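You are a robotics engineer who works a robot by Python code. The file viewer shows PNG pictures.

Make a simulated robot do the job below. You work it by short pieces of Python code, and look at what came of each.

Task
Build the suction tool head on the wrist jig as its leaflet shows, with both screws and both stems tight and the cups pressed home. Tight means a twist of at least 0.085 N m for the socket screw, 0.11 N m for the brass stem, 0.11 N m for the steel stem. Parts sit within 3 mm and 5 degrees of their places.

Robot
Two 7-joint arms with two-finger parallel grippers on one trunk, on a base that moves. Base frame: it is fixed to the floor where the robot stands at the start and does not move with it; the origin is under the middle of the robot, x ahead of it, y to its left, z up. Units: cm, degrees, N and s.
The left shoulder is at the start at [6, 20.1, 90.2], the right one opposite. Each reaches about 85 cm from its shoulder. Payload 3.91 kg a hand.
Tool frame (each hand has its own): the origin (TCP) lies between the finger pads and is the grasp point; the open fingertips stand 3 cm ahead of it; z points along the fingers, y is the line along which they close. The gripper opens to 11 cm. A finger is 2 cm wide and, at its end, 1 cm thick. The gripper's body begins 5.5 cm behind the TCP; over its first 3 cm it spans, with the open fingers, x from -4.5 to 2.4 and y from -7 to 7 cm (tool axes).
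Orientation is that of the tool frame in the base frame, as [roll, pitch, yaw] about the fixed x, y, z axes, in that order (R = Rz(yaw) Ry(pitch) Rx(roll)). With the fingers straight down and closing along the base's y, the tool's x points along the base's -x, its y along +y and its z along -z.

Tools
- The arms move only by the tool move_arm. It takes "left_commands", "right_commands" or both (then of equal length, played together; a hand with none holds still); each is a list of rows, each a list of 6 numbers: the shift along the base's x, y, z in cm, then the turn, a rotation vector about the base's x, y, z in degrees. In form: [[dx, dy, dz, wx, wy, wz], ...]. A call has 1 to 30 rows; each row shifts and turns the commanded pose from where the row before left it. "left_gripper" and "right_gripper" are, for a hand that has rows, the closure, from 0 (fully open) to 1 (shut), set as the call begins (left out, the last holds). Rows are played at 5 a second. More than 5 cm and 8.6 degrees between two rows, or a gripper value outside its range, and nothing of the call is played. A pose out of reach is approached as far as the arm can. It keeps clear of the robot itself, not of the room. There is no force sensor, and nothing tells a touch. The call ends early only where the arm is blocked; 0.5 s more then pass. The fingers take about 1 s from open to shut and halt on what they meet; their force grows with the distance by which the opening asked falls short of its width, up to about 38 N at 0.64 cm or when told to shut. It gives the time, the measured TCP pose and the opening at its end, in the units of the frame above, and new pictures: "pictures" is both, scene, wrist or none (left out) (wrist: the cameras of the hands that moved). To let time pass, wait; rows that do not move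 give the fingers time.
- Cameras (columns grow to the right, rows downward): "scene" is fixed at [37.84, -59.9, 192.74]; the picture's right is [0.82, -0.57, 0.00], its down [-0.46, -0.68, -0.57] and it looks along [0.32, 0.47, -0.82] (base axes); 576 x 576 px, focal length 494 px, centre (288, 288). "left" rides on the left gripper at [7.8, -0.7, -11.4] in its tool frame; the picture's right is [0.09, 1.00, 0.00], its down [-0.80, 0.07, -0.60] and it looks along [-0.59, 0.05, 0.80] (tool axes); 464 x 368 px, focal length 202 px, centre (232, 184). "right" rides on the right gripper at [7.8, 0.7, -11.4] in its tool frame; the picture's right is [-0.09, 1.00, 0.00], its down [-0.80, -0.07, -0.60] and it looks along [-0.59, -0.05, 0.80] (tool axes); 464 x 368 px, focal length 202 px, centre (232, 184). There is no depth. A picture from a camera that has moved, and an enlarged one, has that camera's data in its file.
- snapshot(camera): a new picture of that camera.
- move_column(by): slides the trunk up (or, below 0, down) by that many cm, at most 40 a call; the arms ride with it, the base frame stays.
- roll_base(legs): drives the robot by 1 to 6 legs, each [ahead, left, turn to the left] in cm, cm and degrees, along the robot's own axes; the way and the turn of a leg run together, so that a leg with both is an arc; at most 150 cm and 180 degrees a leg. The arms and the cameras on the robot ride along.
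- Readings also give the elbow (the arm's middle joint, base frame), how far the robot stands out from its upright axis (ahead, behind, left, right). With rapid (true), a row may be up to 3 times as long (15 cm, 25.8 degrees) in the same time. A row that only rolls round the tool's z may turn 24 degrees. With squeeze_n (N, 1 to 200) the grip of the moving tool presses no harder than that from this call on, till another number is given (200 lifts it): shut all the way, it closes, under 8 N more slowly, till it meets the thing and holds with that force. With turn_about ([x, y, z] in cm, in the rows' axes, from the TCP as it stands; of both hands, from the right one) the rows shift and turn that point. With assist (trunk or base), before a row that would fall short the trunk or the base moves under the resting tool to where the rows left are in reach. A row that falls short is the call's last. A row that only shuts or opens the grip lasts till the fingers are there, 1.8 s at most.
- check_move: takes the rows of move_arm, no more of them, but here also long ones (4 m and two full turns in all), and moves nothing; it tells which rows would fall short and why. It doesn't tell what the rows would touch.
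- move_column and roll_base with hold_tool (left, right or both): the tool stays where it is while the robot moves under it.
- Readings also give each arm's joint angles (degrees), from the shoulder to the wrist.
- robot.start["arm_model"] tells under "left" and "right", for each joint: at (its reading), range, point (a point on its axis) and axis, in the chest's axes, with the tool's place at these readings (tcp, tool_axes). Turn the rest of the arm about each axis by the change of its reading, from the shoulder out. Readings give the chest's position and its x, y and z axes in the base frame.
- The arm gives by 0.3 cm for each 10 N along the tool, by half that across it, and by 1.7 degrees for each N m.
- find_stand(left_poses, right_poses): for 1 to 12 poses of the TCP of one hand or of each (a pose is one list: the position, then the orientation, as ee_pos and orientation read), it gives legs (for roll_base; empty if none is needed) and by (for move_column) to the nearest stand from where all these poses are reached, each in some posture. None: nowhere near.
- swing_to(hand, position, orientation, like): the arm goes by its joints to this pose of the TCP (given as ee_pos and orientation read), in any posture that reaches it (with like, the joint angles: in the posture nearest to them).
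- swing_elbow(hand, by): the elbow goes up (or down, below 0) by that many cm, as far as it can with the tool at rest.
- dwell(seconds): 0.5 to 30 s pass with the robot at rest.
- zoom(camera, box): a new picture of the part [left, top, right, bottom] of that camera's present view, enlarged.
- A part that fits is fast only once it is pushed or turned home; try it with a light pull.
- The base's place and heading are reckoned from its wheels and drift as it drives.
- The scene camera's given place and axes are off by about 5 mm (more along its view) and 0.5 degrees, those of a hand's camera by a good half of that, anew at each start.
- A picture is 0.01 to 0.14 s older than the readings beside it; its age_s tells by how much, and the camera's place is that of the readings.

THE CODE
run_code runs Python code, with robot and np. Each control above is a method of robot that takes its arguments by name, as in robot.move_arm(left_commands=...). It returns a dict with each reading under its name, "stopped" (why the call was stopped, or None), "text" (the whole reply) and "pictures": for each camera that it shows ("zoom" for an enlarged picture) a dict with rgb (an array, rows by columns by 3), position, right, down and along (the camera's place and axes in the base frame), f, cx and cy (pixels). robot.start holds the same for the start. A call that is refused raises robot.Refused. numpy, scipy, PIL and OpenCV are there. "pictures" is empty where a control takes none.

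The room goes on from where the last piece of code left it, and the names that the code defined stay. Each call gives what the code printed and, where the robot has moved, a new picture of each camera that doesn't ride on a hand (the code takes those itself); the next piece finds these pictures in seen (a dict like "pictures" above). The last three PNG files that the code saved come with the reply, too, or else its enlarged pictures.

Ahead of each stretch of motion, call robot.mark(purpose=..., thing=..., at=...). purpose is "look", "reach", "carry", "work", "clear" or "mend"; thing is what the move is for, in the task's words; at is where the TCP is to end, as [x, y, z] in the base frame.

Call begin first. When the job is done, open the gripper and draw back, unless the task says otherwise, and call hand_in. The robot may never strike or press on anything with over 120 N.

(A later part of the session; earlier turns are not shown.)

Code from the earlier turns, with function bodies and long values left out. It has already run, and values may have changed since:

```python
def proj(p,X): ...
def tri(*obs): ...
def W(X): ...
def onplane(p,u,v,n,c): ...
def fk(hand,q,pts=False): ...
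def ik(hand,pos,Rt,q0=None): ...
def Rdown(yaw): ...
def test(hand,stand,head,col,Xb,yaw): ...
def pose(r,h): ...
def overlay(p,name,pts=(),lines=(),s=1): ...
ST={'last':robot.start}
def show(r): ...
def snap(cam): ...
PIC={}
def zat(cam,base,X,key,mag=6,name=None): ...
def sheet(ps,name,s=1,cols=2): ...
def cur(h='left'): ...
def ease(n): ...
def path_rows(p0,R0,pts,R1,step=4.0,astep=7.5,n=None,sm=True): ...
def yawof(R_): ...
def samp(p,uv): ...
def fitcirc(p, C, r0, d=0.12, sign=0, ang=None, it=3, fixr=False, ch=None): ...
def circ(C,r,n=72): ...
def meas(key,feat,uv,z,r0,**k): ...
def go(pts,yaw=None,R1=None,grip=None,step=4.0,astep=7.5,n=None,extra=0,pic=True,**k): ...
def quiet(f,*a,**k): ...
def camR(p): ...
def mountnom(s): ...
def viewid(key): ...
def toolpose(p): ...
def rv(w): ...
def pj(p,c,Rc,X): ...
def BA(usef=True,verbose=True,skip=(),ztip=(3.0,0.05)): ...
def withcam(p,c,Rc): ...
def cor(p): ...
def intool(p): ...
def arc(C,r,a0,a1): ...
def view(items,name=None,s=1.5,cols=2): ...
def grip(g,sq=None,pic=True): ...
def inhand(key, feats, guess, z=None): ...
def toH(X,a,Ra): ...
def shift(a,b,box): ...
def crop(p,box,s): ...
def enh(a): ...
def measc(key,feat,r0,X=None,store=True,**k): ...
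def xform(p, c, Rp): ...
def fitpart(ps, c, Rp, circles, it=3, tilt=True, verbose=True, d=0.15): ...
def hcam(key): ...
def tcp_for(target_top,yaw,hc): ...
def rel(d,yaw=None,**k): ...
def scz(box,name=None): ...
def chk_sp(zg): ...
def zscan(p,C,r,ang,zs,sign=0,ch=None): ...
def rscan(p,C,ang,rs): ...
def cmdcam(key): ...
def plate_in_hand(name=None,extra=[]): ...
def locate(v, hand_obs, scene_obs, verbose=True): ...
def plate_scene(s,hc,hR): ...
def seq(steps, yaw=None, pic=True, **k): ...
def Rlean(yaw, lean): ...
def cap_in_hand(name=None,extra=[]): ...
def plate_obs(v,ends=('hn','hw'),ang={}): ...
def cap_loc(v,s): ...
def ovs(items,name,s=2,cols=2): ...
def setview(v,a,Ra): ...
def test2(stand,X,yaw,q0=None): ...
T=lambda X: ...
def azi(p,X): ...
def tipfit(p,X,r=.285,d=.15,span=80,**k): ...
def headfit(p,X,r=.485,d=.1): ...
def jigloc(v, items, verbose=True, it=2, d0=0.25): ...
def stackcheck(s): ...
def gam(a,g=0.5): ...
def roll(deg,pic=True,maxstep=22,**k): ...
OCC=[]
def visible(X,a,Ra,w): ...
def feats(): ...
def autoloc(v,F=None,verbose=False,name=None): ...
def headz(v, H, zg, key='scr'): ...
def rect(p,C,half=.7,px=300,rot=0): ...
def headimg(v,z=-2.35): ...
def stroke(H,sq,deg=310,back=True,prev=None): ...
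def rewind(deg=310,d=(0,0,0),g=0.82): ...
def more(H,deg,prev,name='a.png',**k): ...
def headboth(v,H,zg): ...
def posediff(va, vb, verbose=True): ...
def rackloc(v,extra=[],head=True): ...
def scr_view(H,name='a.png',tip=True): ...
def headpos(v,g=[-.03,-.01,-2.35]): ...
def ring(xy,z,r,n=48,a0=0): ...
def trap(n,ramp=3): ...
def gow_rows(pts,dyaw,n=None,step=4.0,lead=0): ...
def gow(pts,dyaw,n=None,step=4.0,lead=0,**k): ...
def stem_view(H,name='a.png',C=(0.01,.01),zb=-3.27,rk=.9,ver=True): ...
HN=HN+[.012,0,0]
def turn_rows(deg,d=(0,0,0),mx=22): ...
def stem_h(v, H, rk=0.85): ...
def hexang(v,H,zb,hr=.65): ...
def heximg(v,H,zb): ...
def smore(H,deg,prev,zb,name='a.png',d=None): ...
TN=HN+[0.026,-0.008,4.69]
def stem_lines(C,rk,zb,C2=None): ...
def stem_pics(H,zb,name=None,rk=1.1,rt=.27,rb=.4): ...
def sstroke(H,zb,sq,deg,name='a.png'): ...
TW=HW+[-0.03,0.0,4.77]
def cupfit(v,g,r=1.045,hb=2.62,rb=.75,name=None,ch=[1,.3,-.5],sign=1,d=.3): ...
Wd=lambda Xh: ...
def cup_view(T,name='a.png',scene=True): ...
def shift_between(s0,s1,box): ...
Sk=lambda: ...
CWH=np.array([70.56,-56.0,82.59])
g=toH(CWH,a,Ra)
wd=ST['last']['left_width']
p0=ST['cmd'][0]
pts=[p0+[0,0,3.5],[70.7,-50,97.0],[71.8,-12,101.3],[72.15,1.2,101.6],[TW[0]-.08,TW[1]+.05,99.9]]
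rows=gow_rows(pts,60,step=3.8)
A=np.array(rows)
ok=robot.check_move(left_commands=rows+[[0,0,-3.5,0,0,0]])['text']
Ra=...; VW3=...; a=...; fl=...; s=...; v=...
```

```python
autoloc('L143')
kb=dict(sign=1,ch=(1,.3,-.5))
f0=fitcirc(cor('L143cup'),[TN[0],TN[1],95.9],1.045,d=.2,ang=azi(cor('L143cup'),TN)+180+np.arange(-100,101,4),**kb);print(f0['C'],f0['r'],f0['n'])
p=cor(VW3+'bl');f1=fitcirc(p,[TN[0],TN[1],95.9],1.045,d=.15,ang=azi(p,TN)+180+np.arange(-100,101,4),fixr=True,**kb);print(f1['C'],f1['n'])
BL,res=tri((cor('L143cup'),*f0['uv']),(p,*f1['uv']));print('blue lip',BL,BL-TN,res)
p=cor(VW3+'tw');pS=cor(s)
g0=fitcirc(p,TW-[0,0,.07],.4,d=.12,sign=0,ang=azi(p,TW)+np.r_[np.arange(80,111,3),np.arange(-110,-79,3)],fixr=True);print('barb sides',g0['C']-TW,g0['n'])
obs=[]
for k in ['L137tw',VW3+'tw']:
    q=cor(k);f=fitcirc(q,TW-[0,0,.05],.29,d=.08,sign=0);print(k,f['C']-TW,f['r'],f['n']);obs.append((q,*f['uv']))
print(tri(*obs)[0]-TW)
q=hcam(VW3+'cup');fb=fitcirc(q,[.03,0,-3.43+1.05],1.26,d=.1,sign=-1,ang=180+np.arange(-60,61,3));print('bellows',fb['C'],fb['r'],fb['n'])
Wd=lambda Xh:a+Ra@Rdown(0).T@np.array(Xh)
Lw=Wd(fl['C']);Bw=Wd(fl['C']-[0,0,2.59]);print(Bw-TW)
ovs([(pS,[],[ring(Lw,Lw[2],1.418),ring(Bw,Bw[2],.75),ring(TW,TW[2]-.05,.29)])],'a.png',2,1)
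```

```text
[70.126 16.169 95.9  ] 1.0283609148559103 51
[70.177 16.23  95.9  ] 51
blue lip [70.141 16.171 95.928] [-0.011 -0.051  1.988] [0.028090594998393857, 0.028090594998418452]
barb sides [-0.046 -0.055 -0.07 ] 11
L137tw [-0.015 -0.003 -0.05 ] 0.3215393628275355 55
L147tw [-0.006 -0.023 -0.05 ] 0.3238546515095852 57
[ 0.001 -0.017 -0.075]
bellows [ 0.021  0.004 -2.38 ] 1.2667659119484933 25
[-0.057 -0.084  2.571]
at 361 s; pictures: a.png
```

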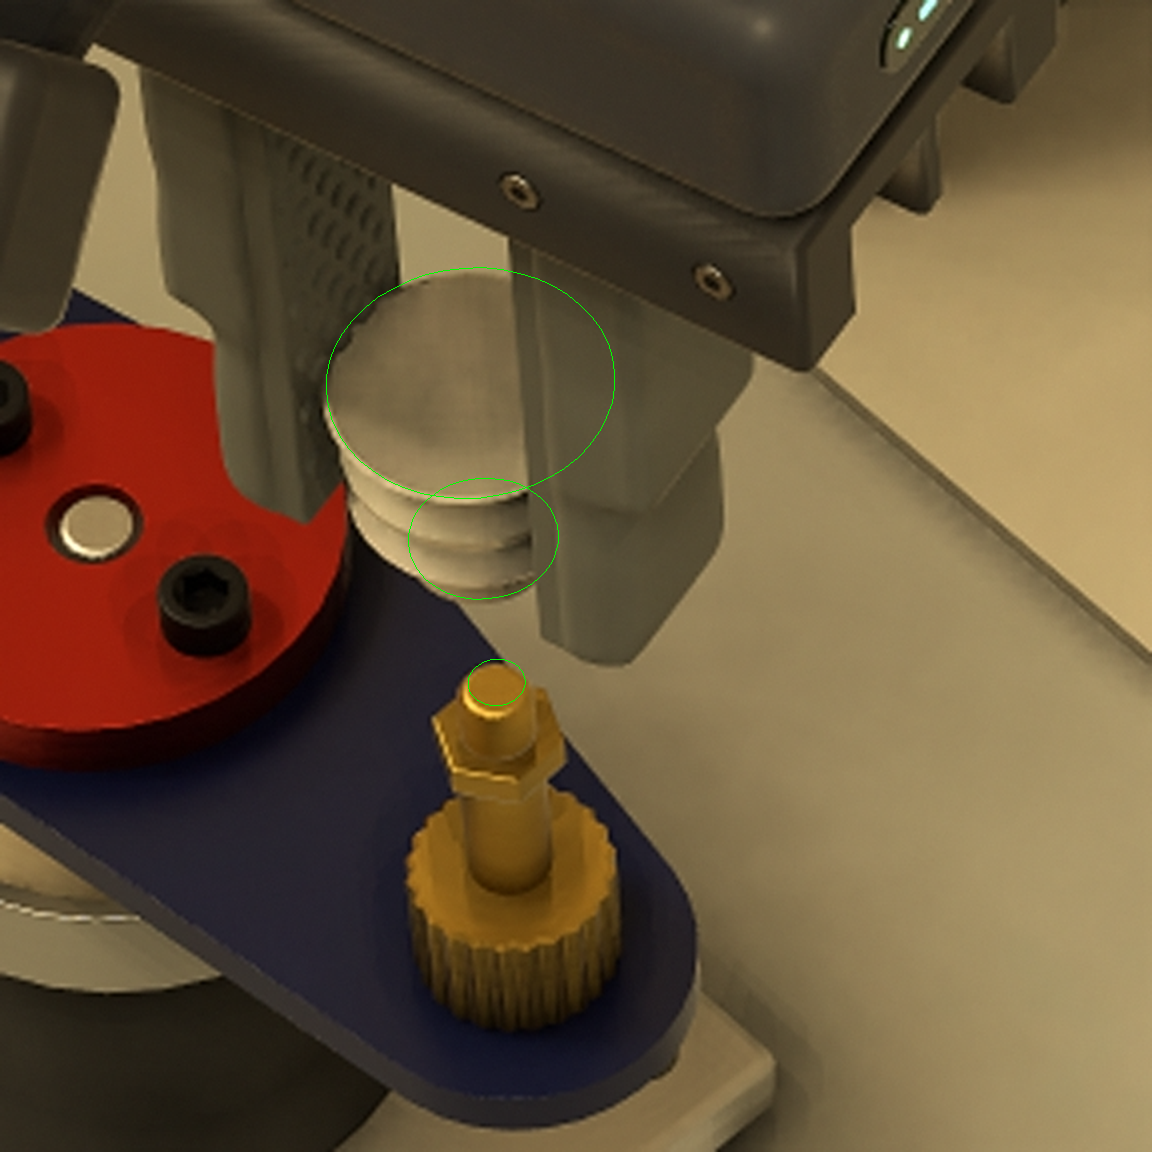

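```python
TW=TW+[0,-.012,-.06];BLF=f1['C'].copy();OCC[:]=[o for o in OCC if not (o[2]>92 or (np.allclose(o[0],HN)))]
_feats0=feats
def feats(): return _feats0()+[('blu',BLF,1.045,dict(sign=1,ch=(1,.3,-.5)))]
def cup_view(T,name='a.png'):
    c=ST['cmd'][0]
    v=view([('cup',c+[0,0,-1.9],4.5)]);a,Ra=autoloc(v,verbose=True)
    q=hcam(v+'cup');fl=fitcirc(q,[.028,0,-.84],1.418,d=.08,sign=0,ang=np.r_[np.arange(-55,56,3),180+np.arange(-55,56,3)])
    Wd=lambda Xh:a+Ra@Rdown(0).T@np.array(Xh)
    Lw=Wd(fl['C']);Bw=Wd(fl['C']-[0,0,2.59]);print('lip in hand',fl['C'],round(fl['r'],4),'base-tip',Bw-T)
    u,w=proj(seen['scene'],T+[0,0,.5]);s=scz([u-24,w-24,u+24,w+24],'t.png');pS=cor(s)
    ovs([(q,list(fl['E']),[]),(pS,[],[ring(Bw,Bw[2],.75),ring(Lw,Lw[2],1.418)])],name,1.6,2)
    return v,s
r=rel([0.02,0.04,-2.25],n=3)
v,s=cup_view(TW)
```

```text
t 362.1 stopped None L [72.26, 2.21, 97.75] [179.9, -0.2, -154.9] w 2.59 q [4.8, 13.6, -10.2, 96.3, -18.7, 66.3, 16.5] el [43.97, -1.99, 130.8]
  rows 3 err [ 0.101 -0.274  0.1  ] [0.006 0.224 0.1  ]
view L148
c [0.006 0.008 0.   ] 72 72 0.004
rim [-0.011 -0.006  0.   ] 66 81 0.013
blu [-0.001 -0.006  0.   ] 30 58 0.004
tool [72.24   2.195 97.736] -cmd [ 0.082 -0.289  0.086] res [ 0.  -0.1  0.5  0.1  0.  -0.  -0.1 -0.3 -0.1  0.3  0.1  0.2]
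lip in hand [ 0.03  -0.001 -0.84 ] 1.4166 base-tip [ 0.041 -0.173  0.346]
at 362 s; pictures: scene, t.png, a.png
```

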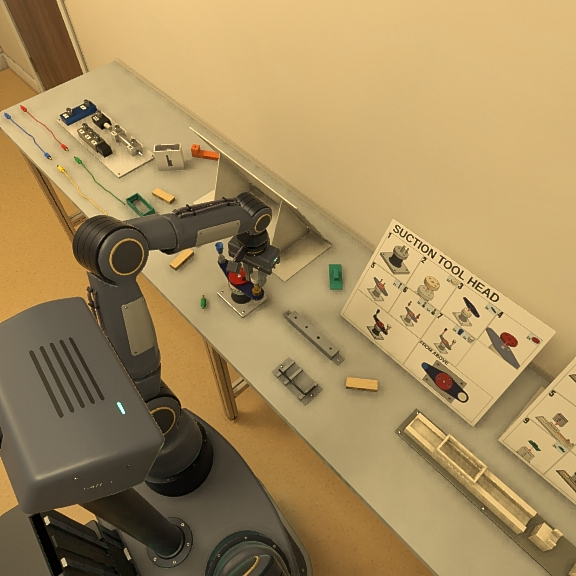

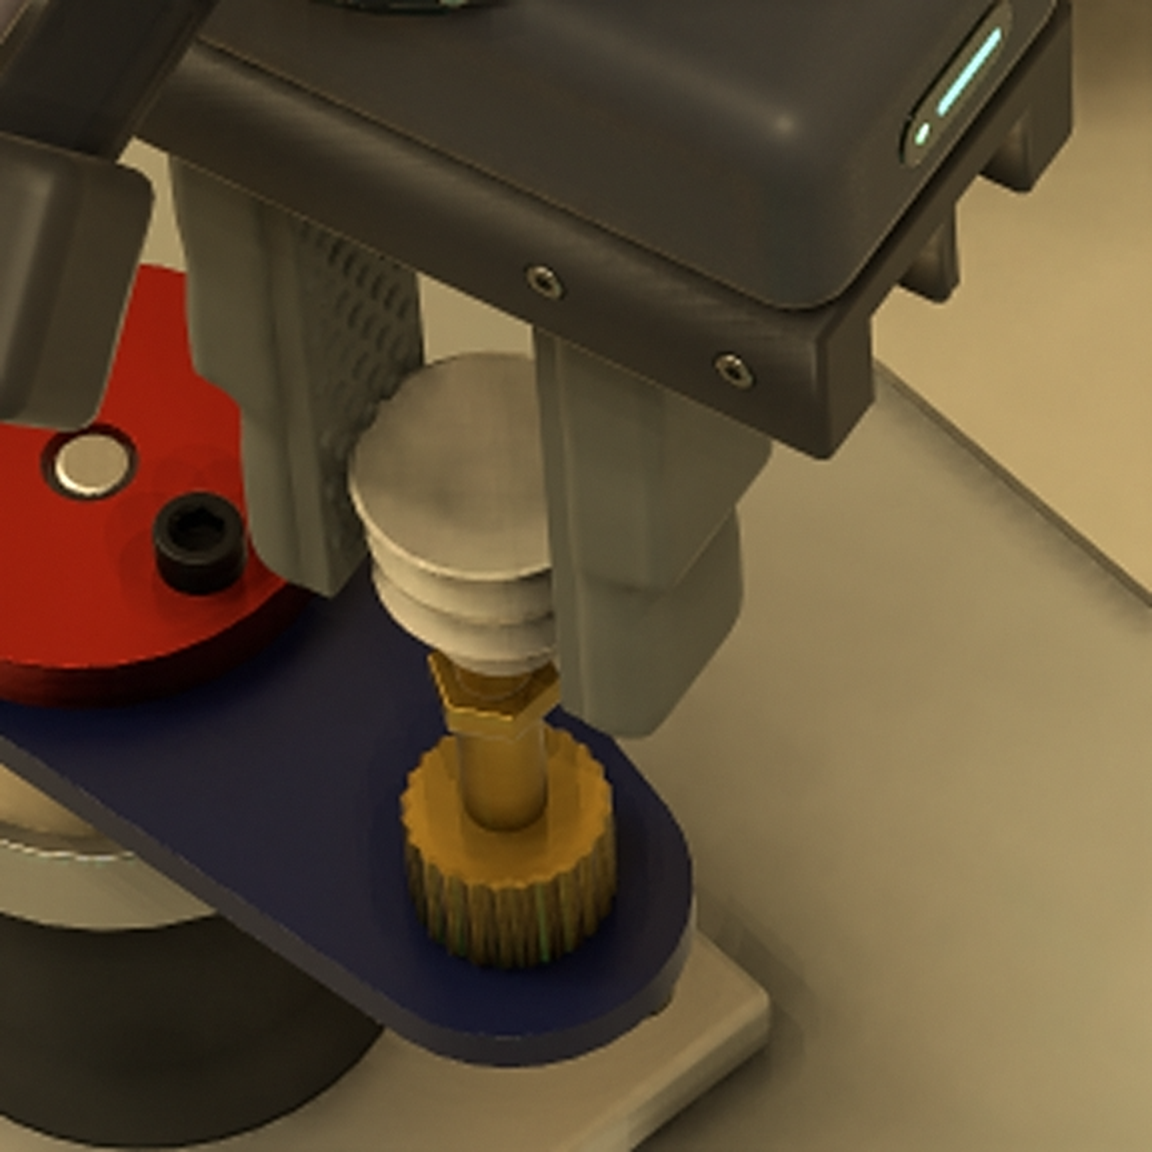

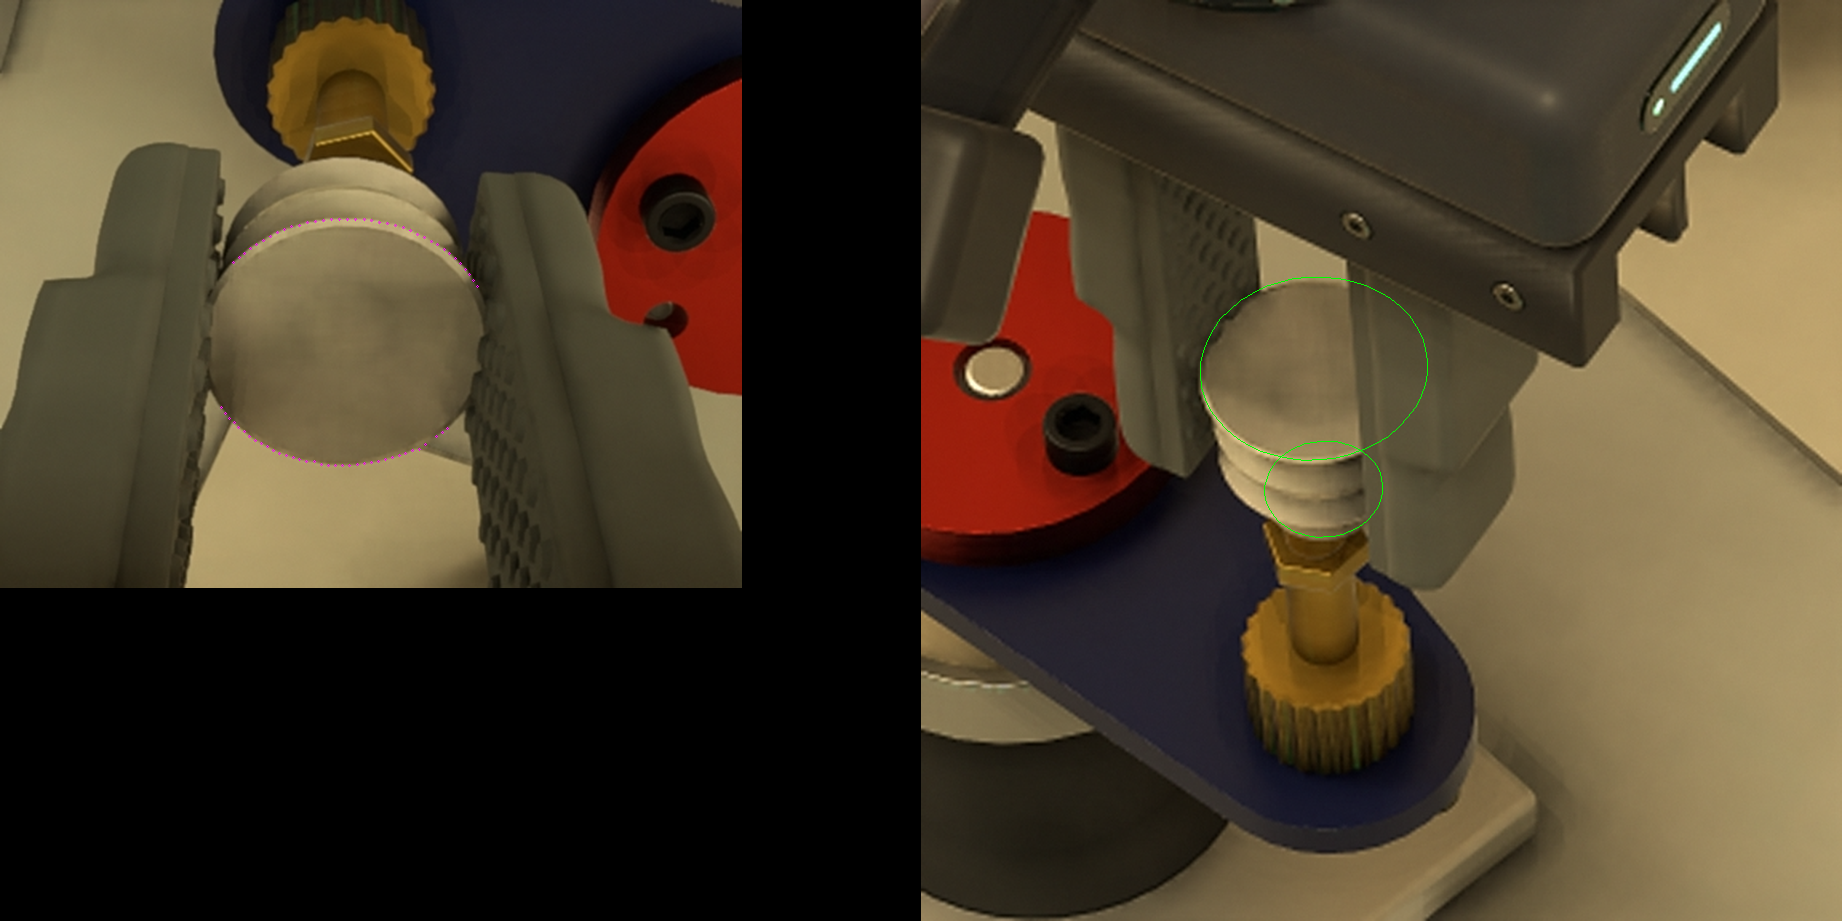

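```python
r=seq([[-0.02,0.13,-0.17]])
v,s=cup_view(TW)
```

```text
t 362.8 stopped None L [72.24, 2.38, 97.48] [179.9, -0.2, -154.9] w 2.59 q [5.1, 13.8, -10.3, 96.5, -18.6, 66.0, 16.2] el [44.19, -2.27, 130.78]
  rows 1 err [ 0.101 -0.234  0.   ] [0.006 0.224 0.1  ]
view L149
c [0.002 0.005 0.   ] 72 72 0.003
rim [-0.01  -0.008  0.   ] 68 79 0.012
blu [-0.009 -0.044  0.   ] 22 46 0.004
tool [72.248  2.354 97.468] -cmd [ 0.109 -0.259 -0.012] res [ 0.6 -0.4 -0.  -0.1 -0.1 -0.1 -0.1 -0.1 -0.   0.3]
lip in hand [ 0.026 -0.002 -0.84 ] 1.4166 base-tip [ 0.046 -0.018  0.078]
at 363 s; pictures: scene, t.png, a.png
```

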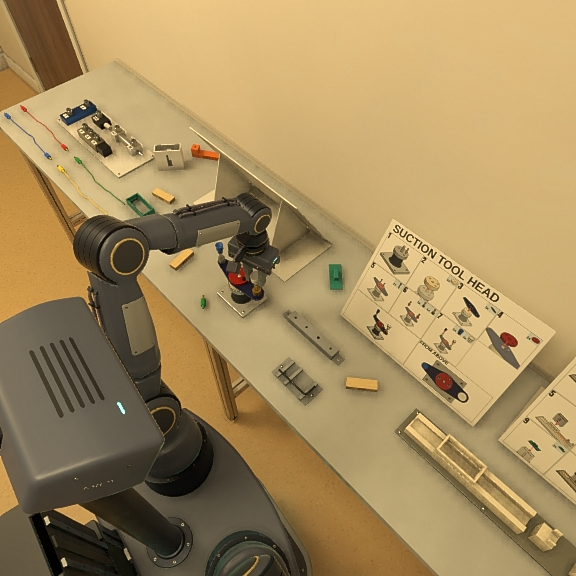

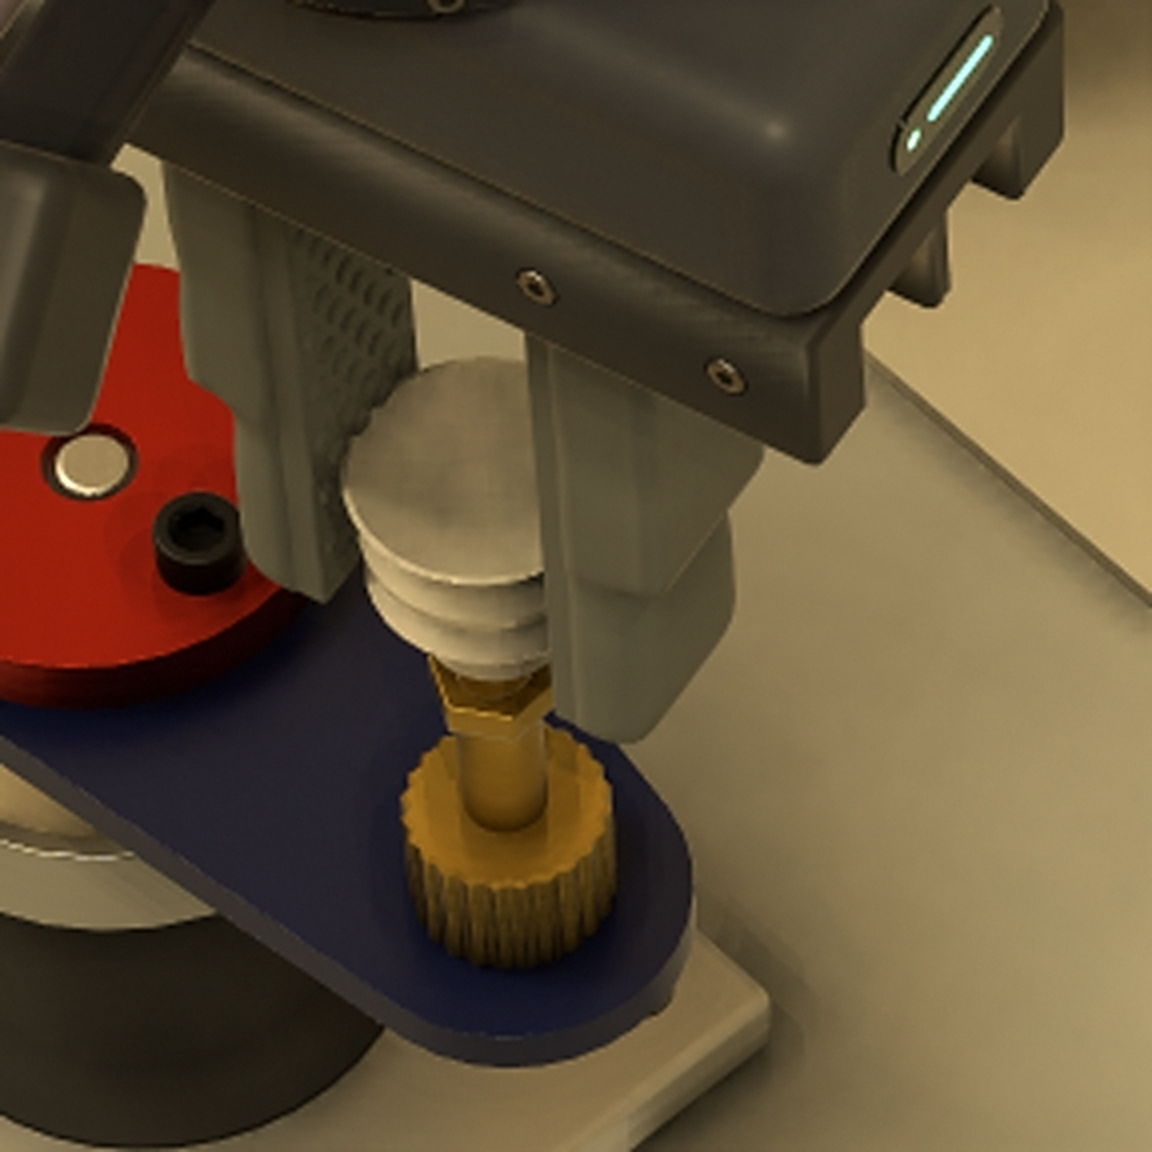

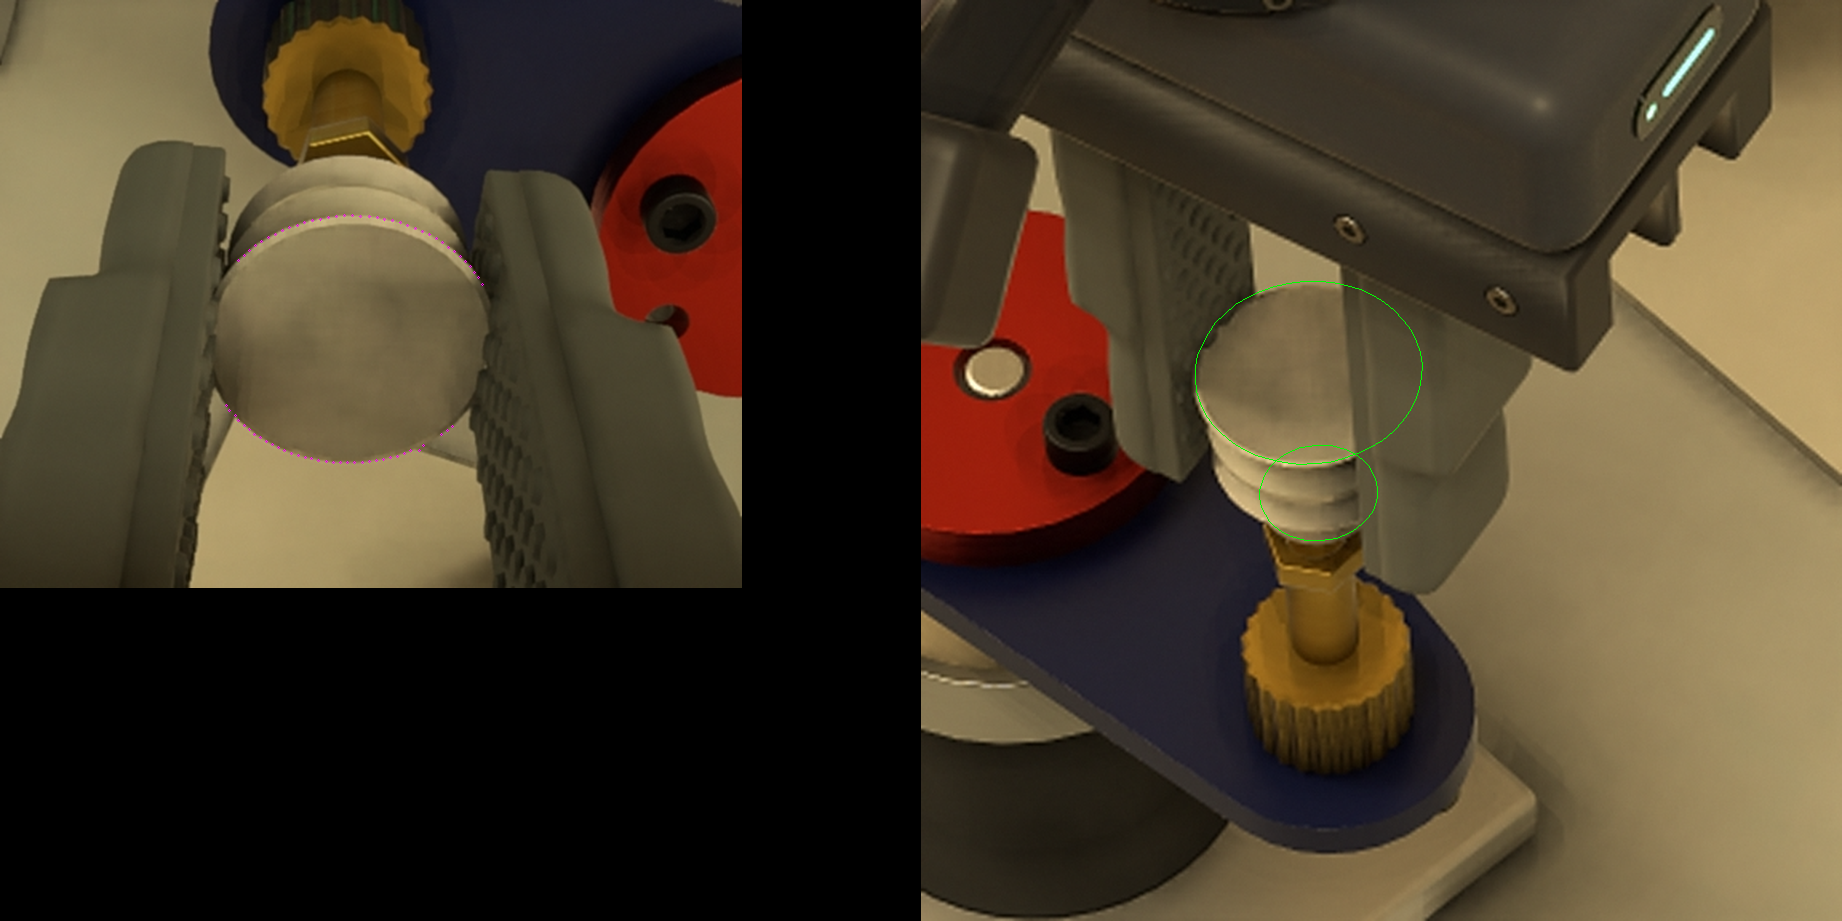

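```python
robot.mark(purpose='work',thing='white cup',at=[72.2,2.38,96.78])
r=seq([[-0.025,0.0,-0.15],[0,0,-0.2],[0,0,-0.25],[0,0,-0.25],[0,0,-0.2]],left_gripper=1.0,squeeze_n=26)
v,s1=cup_view(TW)
```

```text
t 364.0 stopped None L [72.06, 2.38, 96.71] [179.8, -0.2, -154.9] w 2.5 q [5.5, 14.4, -10.5, 97.2, -18.7, 64.6, 16.2] el [44.34, -1.84, 130.72]
  rows 5 err [-0.054 -0.234  0.28 ] [0.097 0.266 0.1  ]
view L150
c [-0.003 -0.001  0.   ] 72 72 0.003
rim [-0.004 -0.007  0.   ] 74 79 0.01
tool [72.196  2.404 96.651] -cmd [ 0.083 -0.21   0.221] res [ 0.8  0.3  0.4  0.1 -0.1 -0.1 -0.1  0.1  0.1  0.2]
lip in hand [ 0.028 -0.003 -0.84 ] 1.4171 base-tip [-0.006  0.035 -0.74 ]
at 364 s; pictures: scene, t.png, a.png
```

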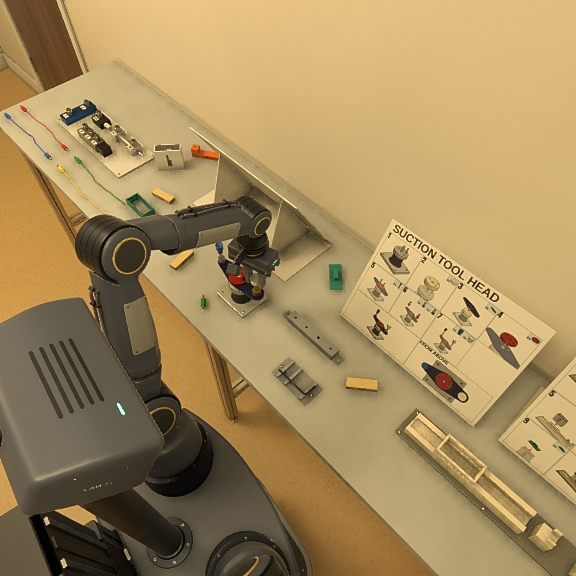

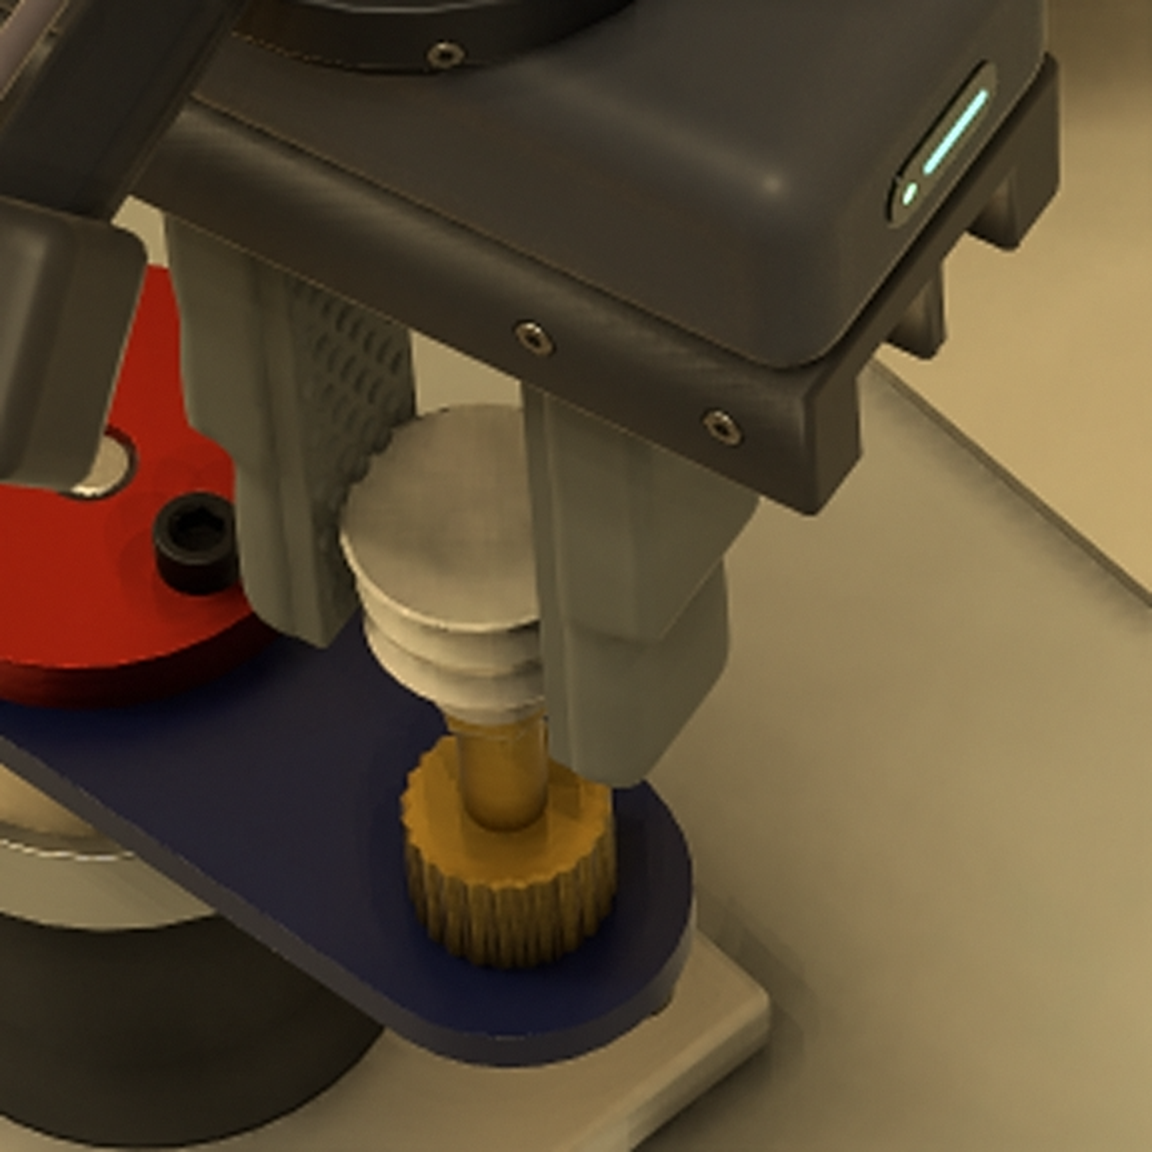

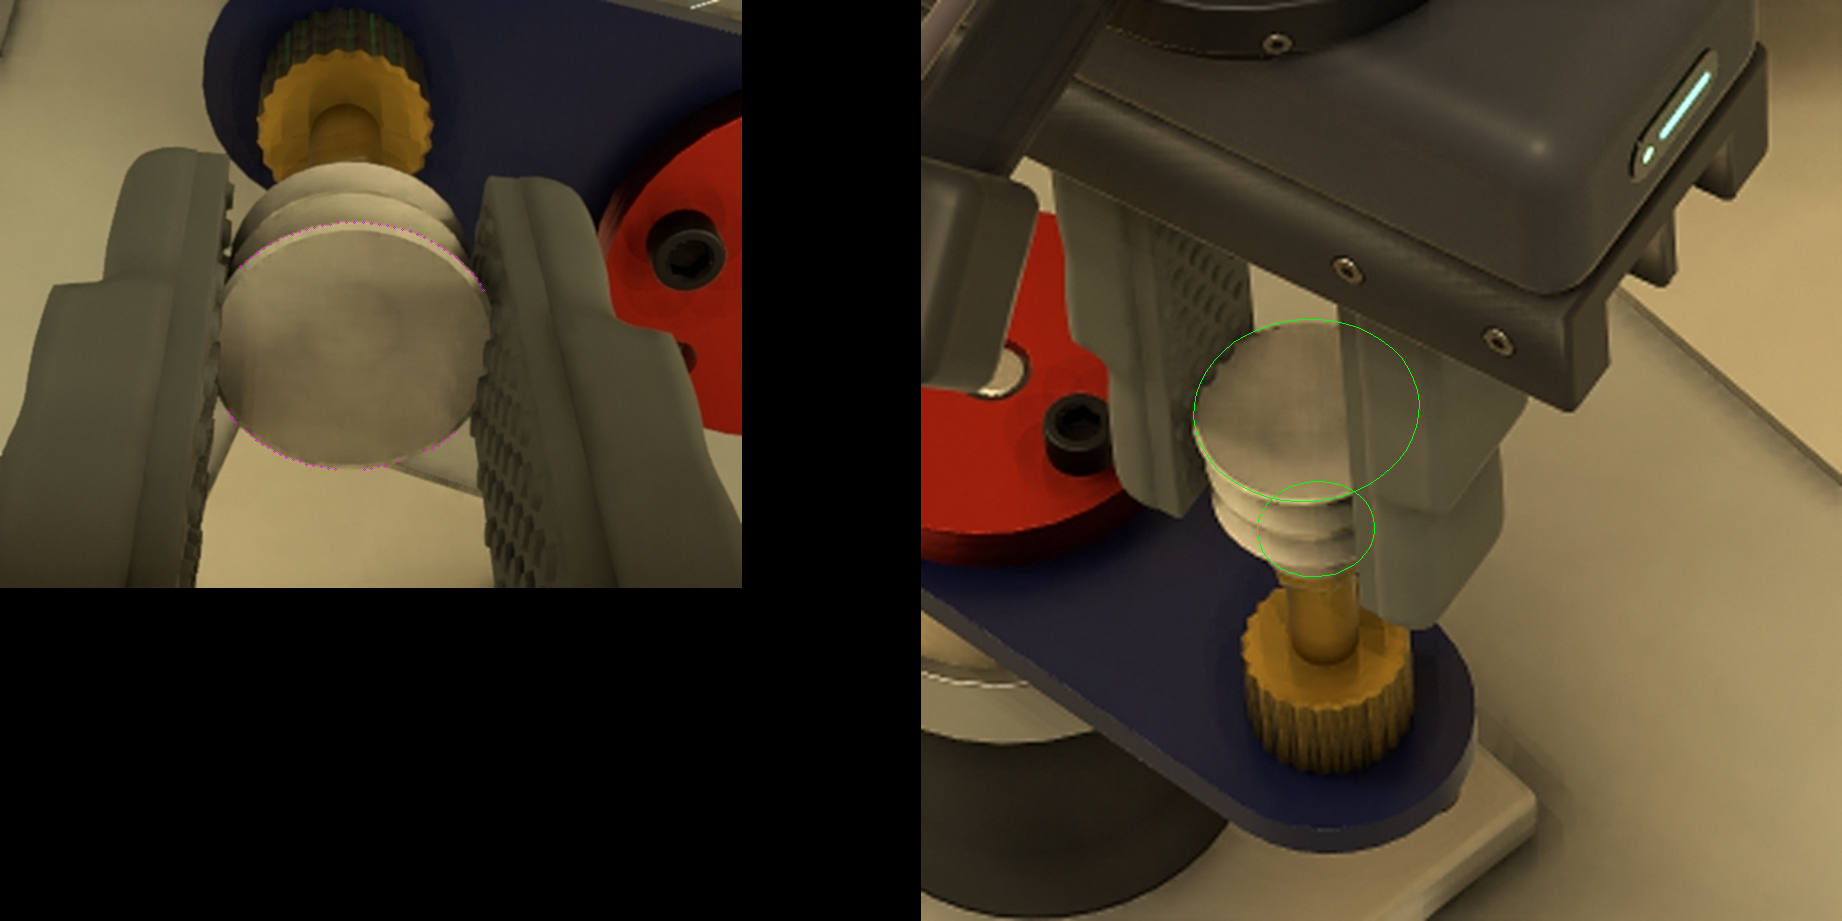

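```python
u,w=proj(seen['scene'],TW+[0,0,.5]);box=[u-24,w-24,u+24,w+24]
r=seq([[0,0,-0.22],[0,0,-0.2]],pic=False)
s2=scz(box,'t.png')
print('press: cup shift',shift_between(s1,s2,(185,290,262,368)))
r=seq([[0,0,0.3],[0,0,0.35],[0,0,0.23]])
s3=scz(box,'t.png')
print('pull: cup shift',shift_between(s2,s3,(185,290,262,368)))
sheet([crop(PIC[k],(140,170,340,440),3) for k in (s1,s2,s3)],'a.png',1,3)
```

```text
t 364.7 stopped None L [72.05, 2.38, 96.71] [179.9, -0.1, -154.9] w 2.5 q [5.6, 14.5, -10.5, 97.1, -18.5, 64.5, 16.0] el [44.34, -1.84, 130.72]
  rows 2 err [-0.064 -0.234  0.7  ] [0.048 0.133 0.1  ]
press: cup shift (np.float64(-0.042833101004362106), np.float64(0.028710685670375824), np.float32(0.998795))
t 365.6 stopped None L [72.08, 2.39, 96.72] [179.9, -0.3, -154.8] w 2.5 q [5.4, 14.4, -10.5, 97.0, -18.6, 64.9, 16.1] el [44.34, -1.84, 130.72]
  rows 3 err [-0.034 -0.224 -0.17 ] [-0.037  0.314  0.2  ]
pull: cup shift (np.float64(0.3105519413948059), np.float64(-1.194249376654625), np.float32(0.9893299))
at 366 s; pictures: scene, t.png, a.png
```

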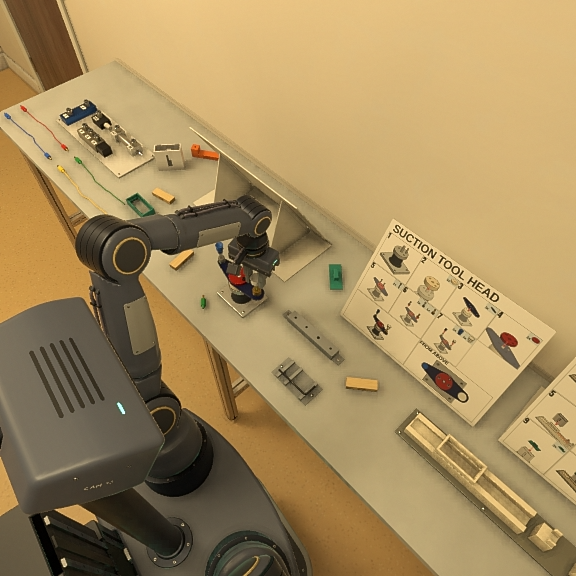

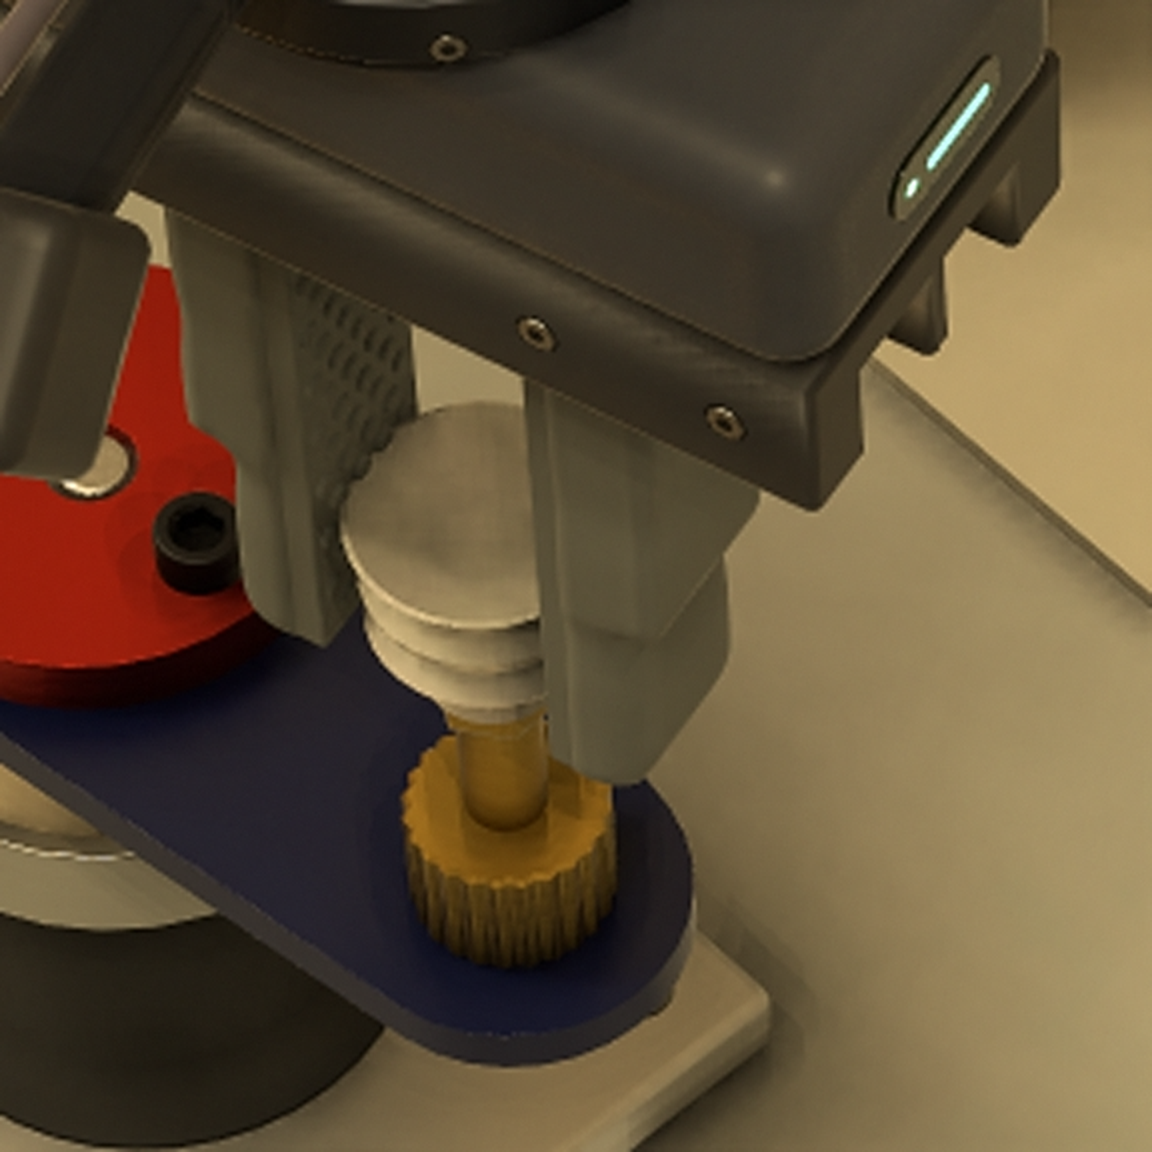

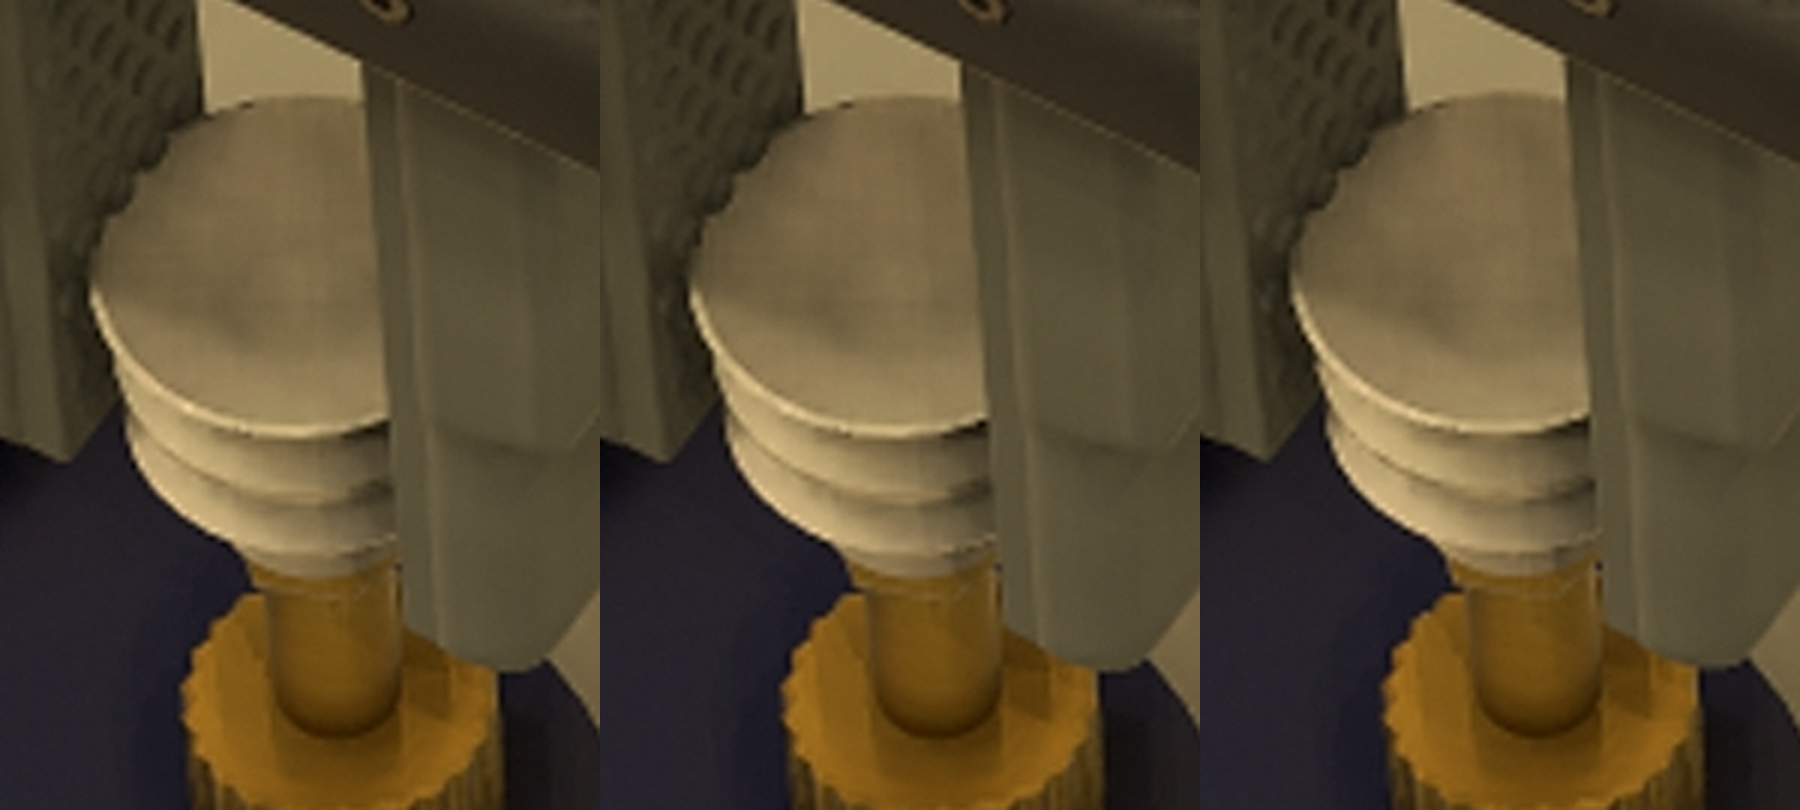

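```python
robot.mark(purpose='clear',thing='white cup',at=[72.1,2.6,101.0])
r=grip(0.55)
VW5=v=view([('cup',TW+[0,0,.8],4.5)])
s4=scz(box,'t.png')
print('cup shift vs pressed',shift_between(s2,s4,(205,305,262,368)),'vs pulled',shift_between(s3,s4,(205,305,262,368)),'body',shift_between(s3,s4,(400,10,545,120)))
sheet([crop(PIC[k],(140,170,340,440),3) for k in (s2,s3,s4)],'a.png',1,3)
```

```text
t 366.4 stopped None L [72.22, 2.4, 97.0] [-179.9, 0.2, -154.9] w 4.95 q [5.3, 14.0, -10.5, 97.2, -18.6, 64.5, 16.2] el [44.27, -1.94, 130.84]
view L151
Traceback (most recent call last):
  File "code172", line 5, in <module>
    print('cup shift vs pressed',shift_between(s2,s4,(205,305,262,368)),'vs pulled',shift_between(s3,s4,(205,305,262,368)),'body',shift_between(s3,s4,(400,10,545,120)))
                                                                                                                                  ~~~~~~~~~~~~~^^^^^^^^^^^^^^^^^^^^^^^^
  File "code162", line 4, in shift_between
    T=A[t:b,l:r_];M=cv2.matchTemplate(B[t-25:b+25,l-25:r_+25],T,cv2.TM_CCOEFF_NORMED);y,x=np.unravel_index(M.argmax(),M.shape)
                    ~~~~~~~~~~~~~~~~~^^^^^^^^^^^^^^^^^^^^^^^^^^^^^^^^^^^^^^^^^^^^^^^^
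cv2.error: OpenCV(4.12.0) /io/opencv/modules/imgproc/src/templmatch.cpp:1179: error: (-215:Assertion failed) _img.size().height <= _templ.size().height && _img.size().width <= _templ.size().width in function 'matchTemplate'
at 366 s; pictures: scene, t.png
```

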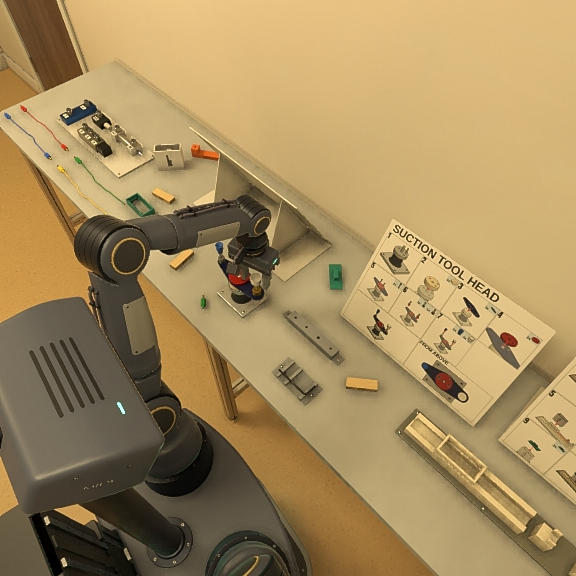

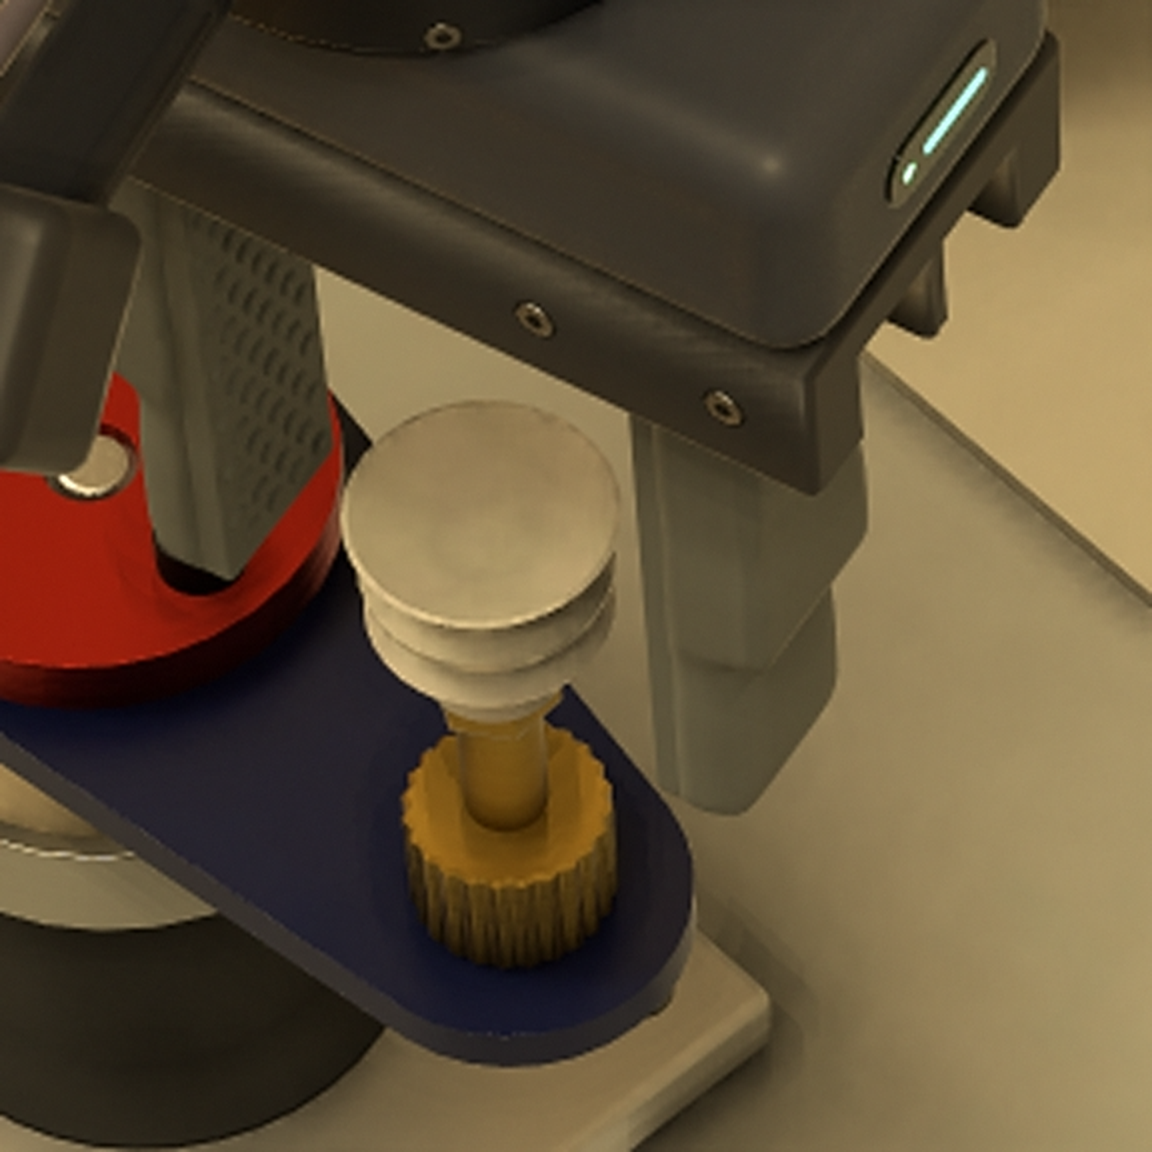

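```python
print('cup shift vs pressed',shift_between(s2,s4,(205,305,262,368)),'vs pulled',shift_between(s3,s4,(205,305,262,368)))
p0=ST['cmd'][0]
pts=[p0+[0,0,2.5],p0+[0,0,6.5],[60.0,-6.0,106.0]]
rows=gow_rows(pts,0,step=3.0);A=np.array(rows);print(np.c_[p0+np.cumsum(A[:,:3],0)].round(1))
print(robot.check_move(left_commands=rows)['text'][:200])
```

```text
cup shift vs pressed (np.float64(1.286152869462967), np.float64(-1.3134415745735168), np.float32(0.9551036)) vs pulled (np.float64(0.9895766889676452), np.float64(-0.1389435976743698), np.float32(0.96815604))
[[ 72.1   2.6  97.6]
 [ 72.1   2.6  99.8]
 [ 71.6   2.2 102.5]
 [ 69.4   0.7 103.7]
 [ 67.1  -1.  104.4]
 [ 64.7  -2.6 105. ]
 [ 62.4  -4.3 105.5]
 [ 60.6  -5.6 105.9]
 [ 60.   -6.  106. ]]
every row is in reach
at 366 s; pictures: scene
```

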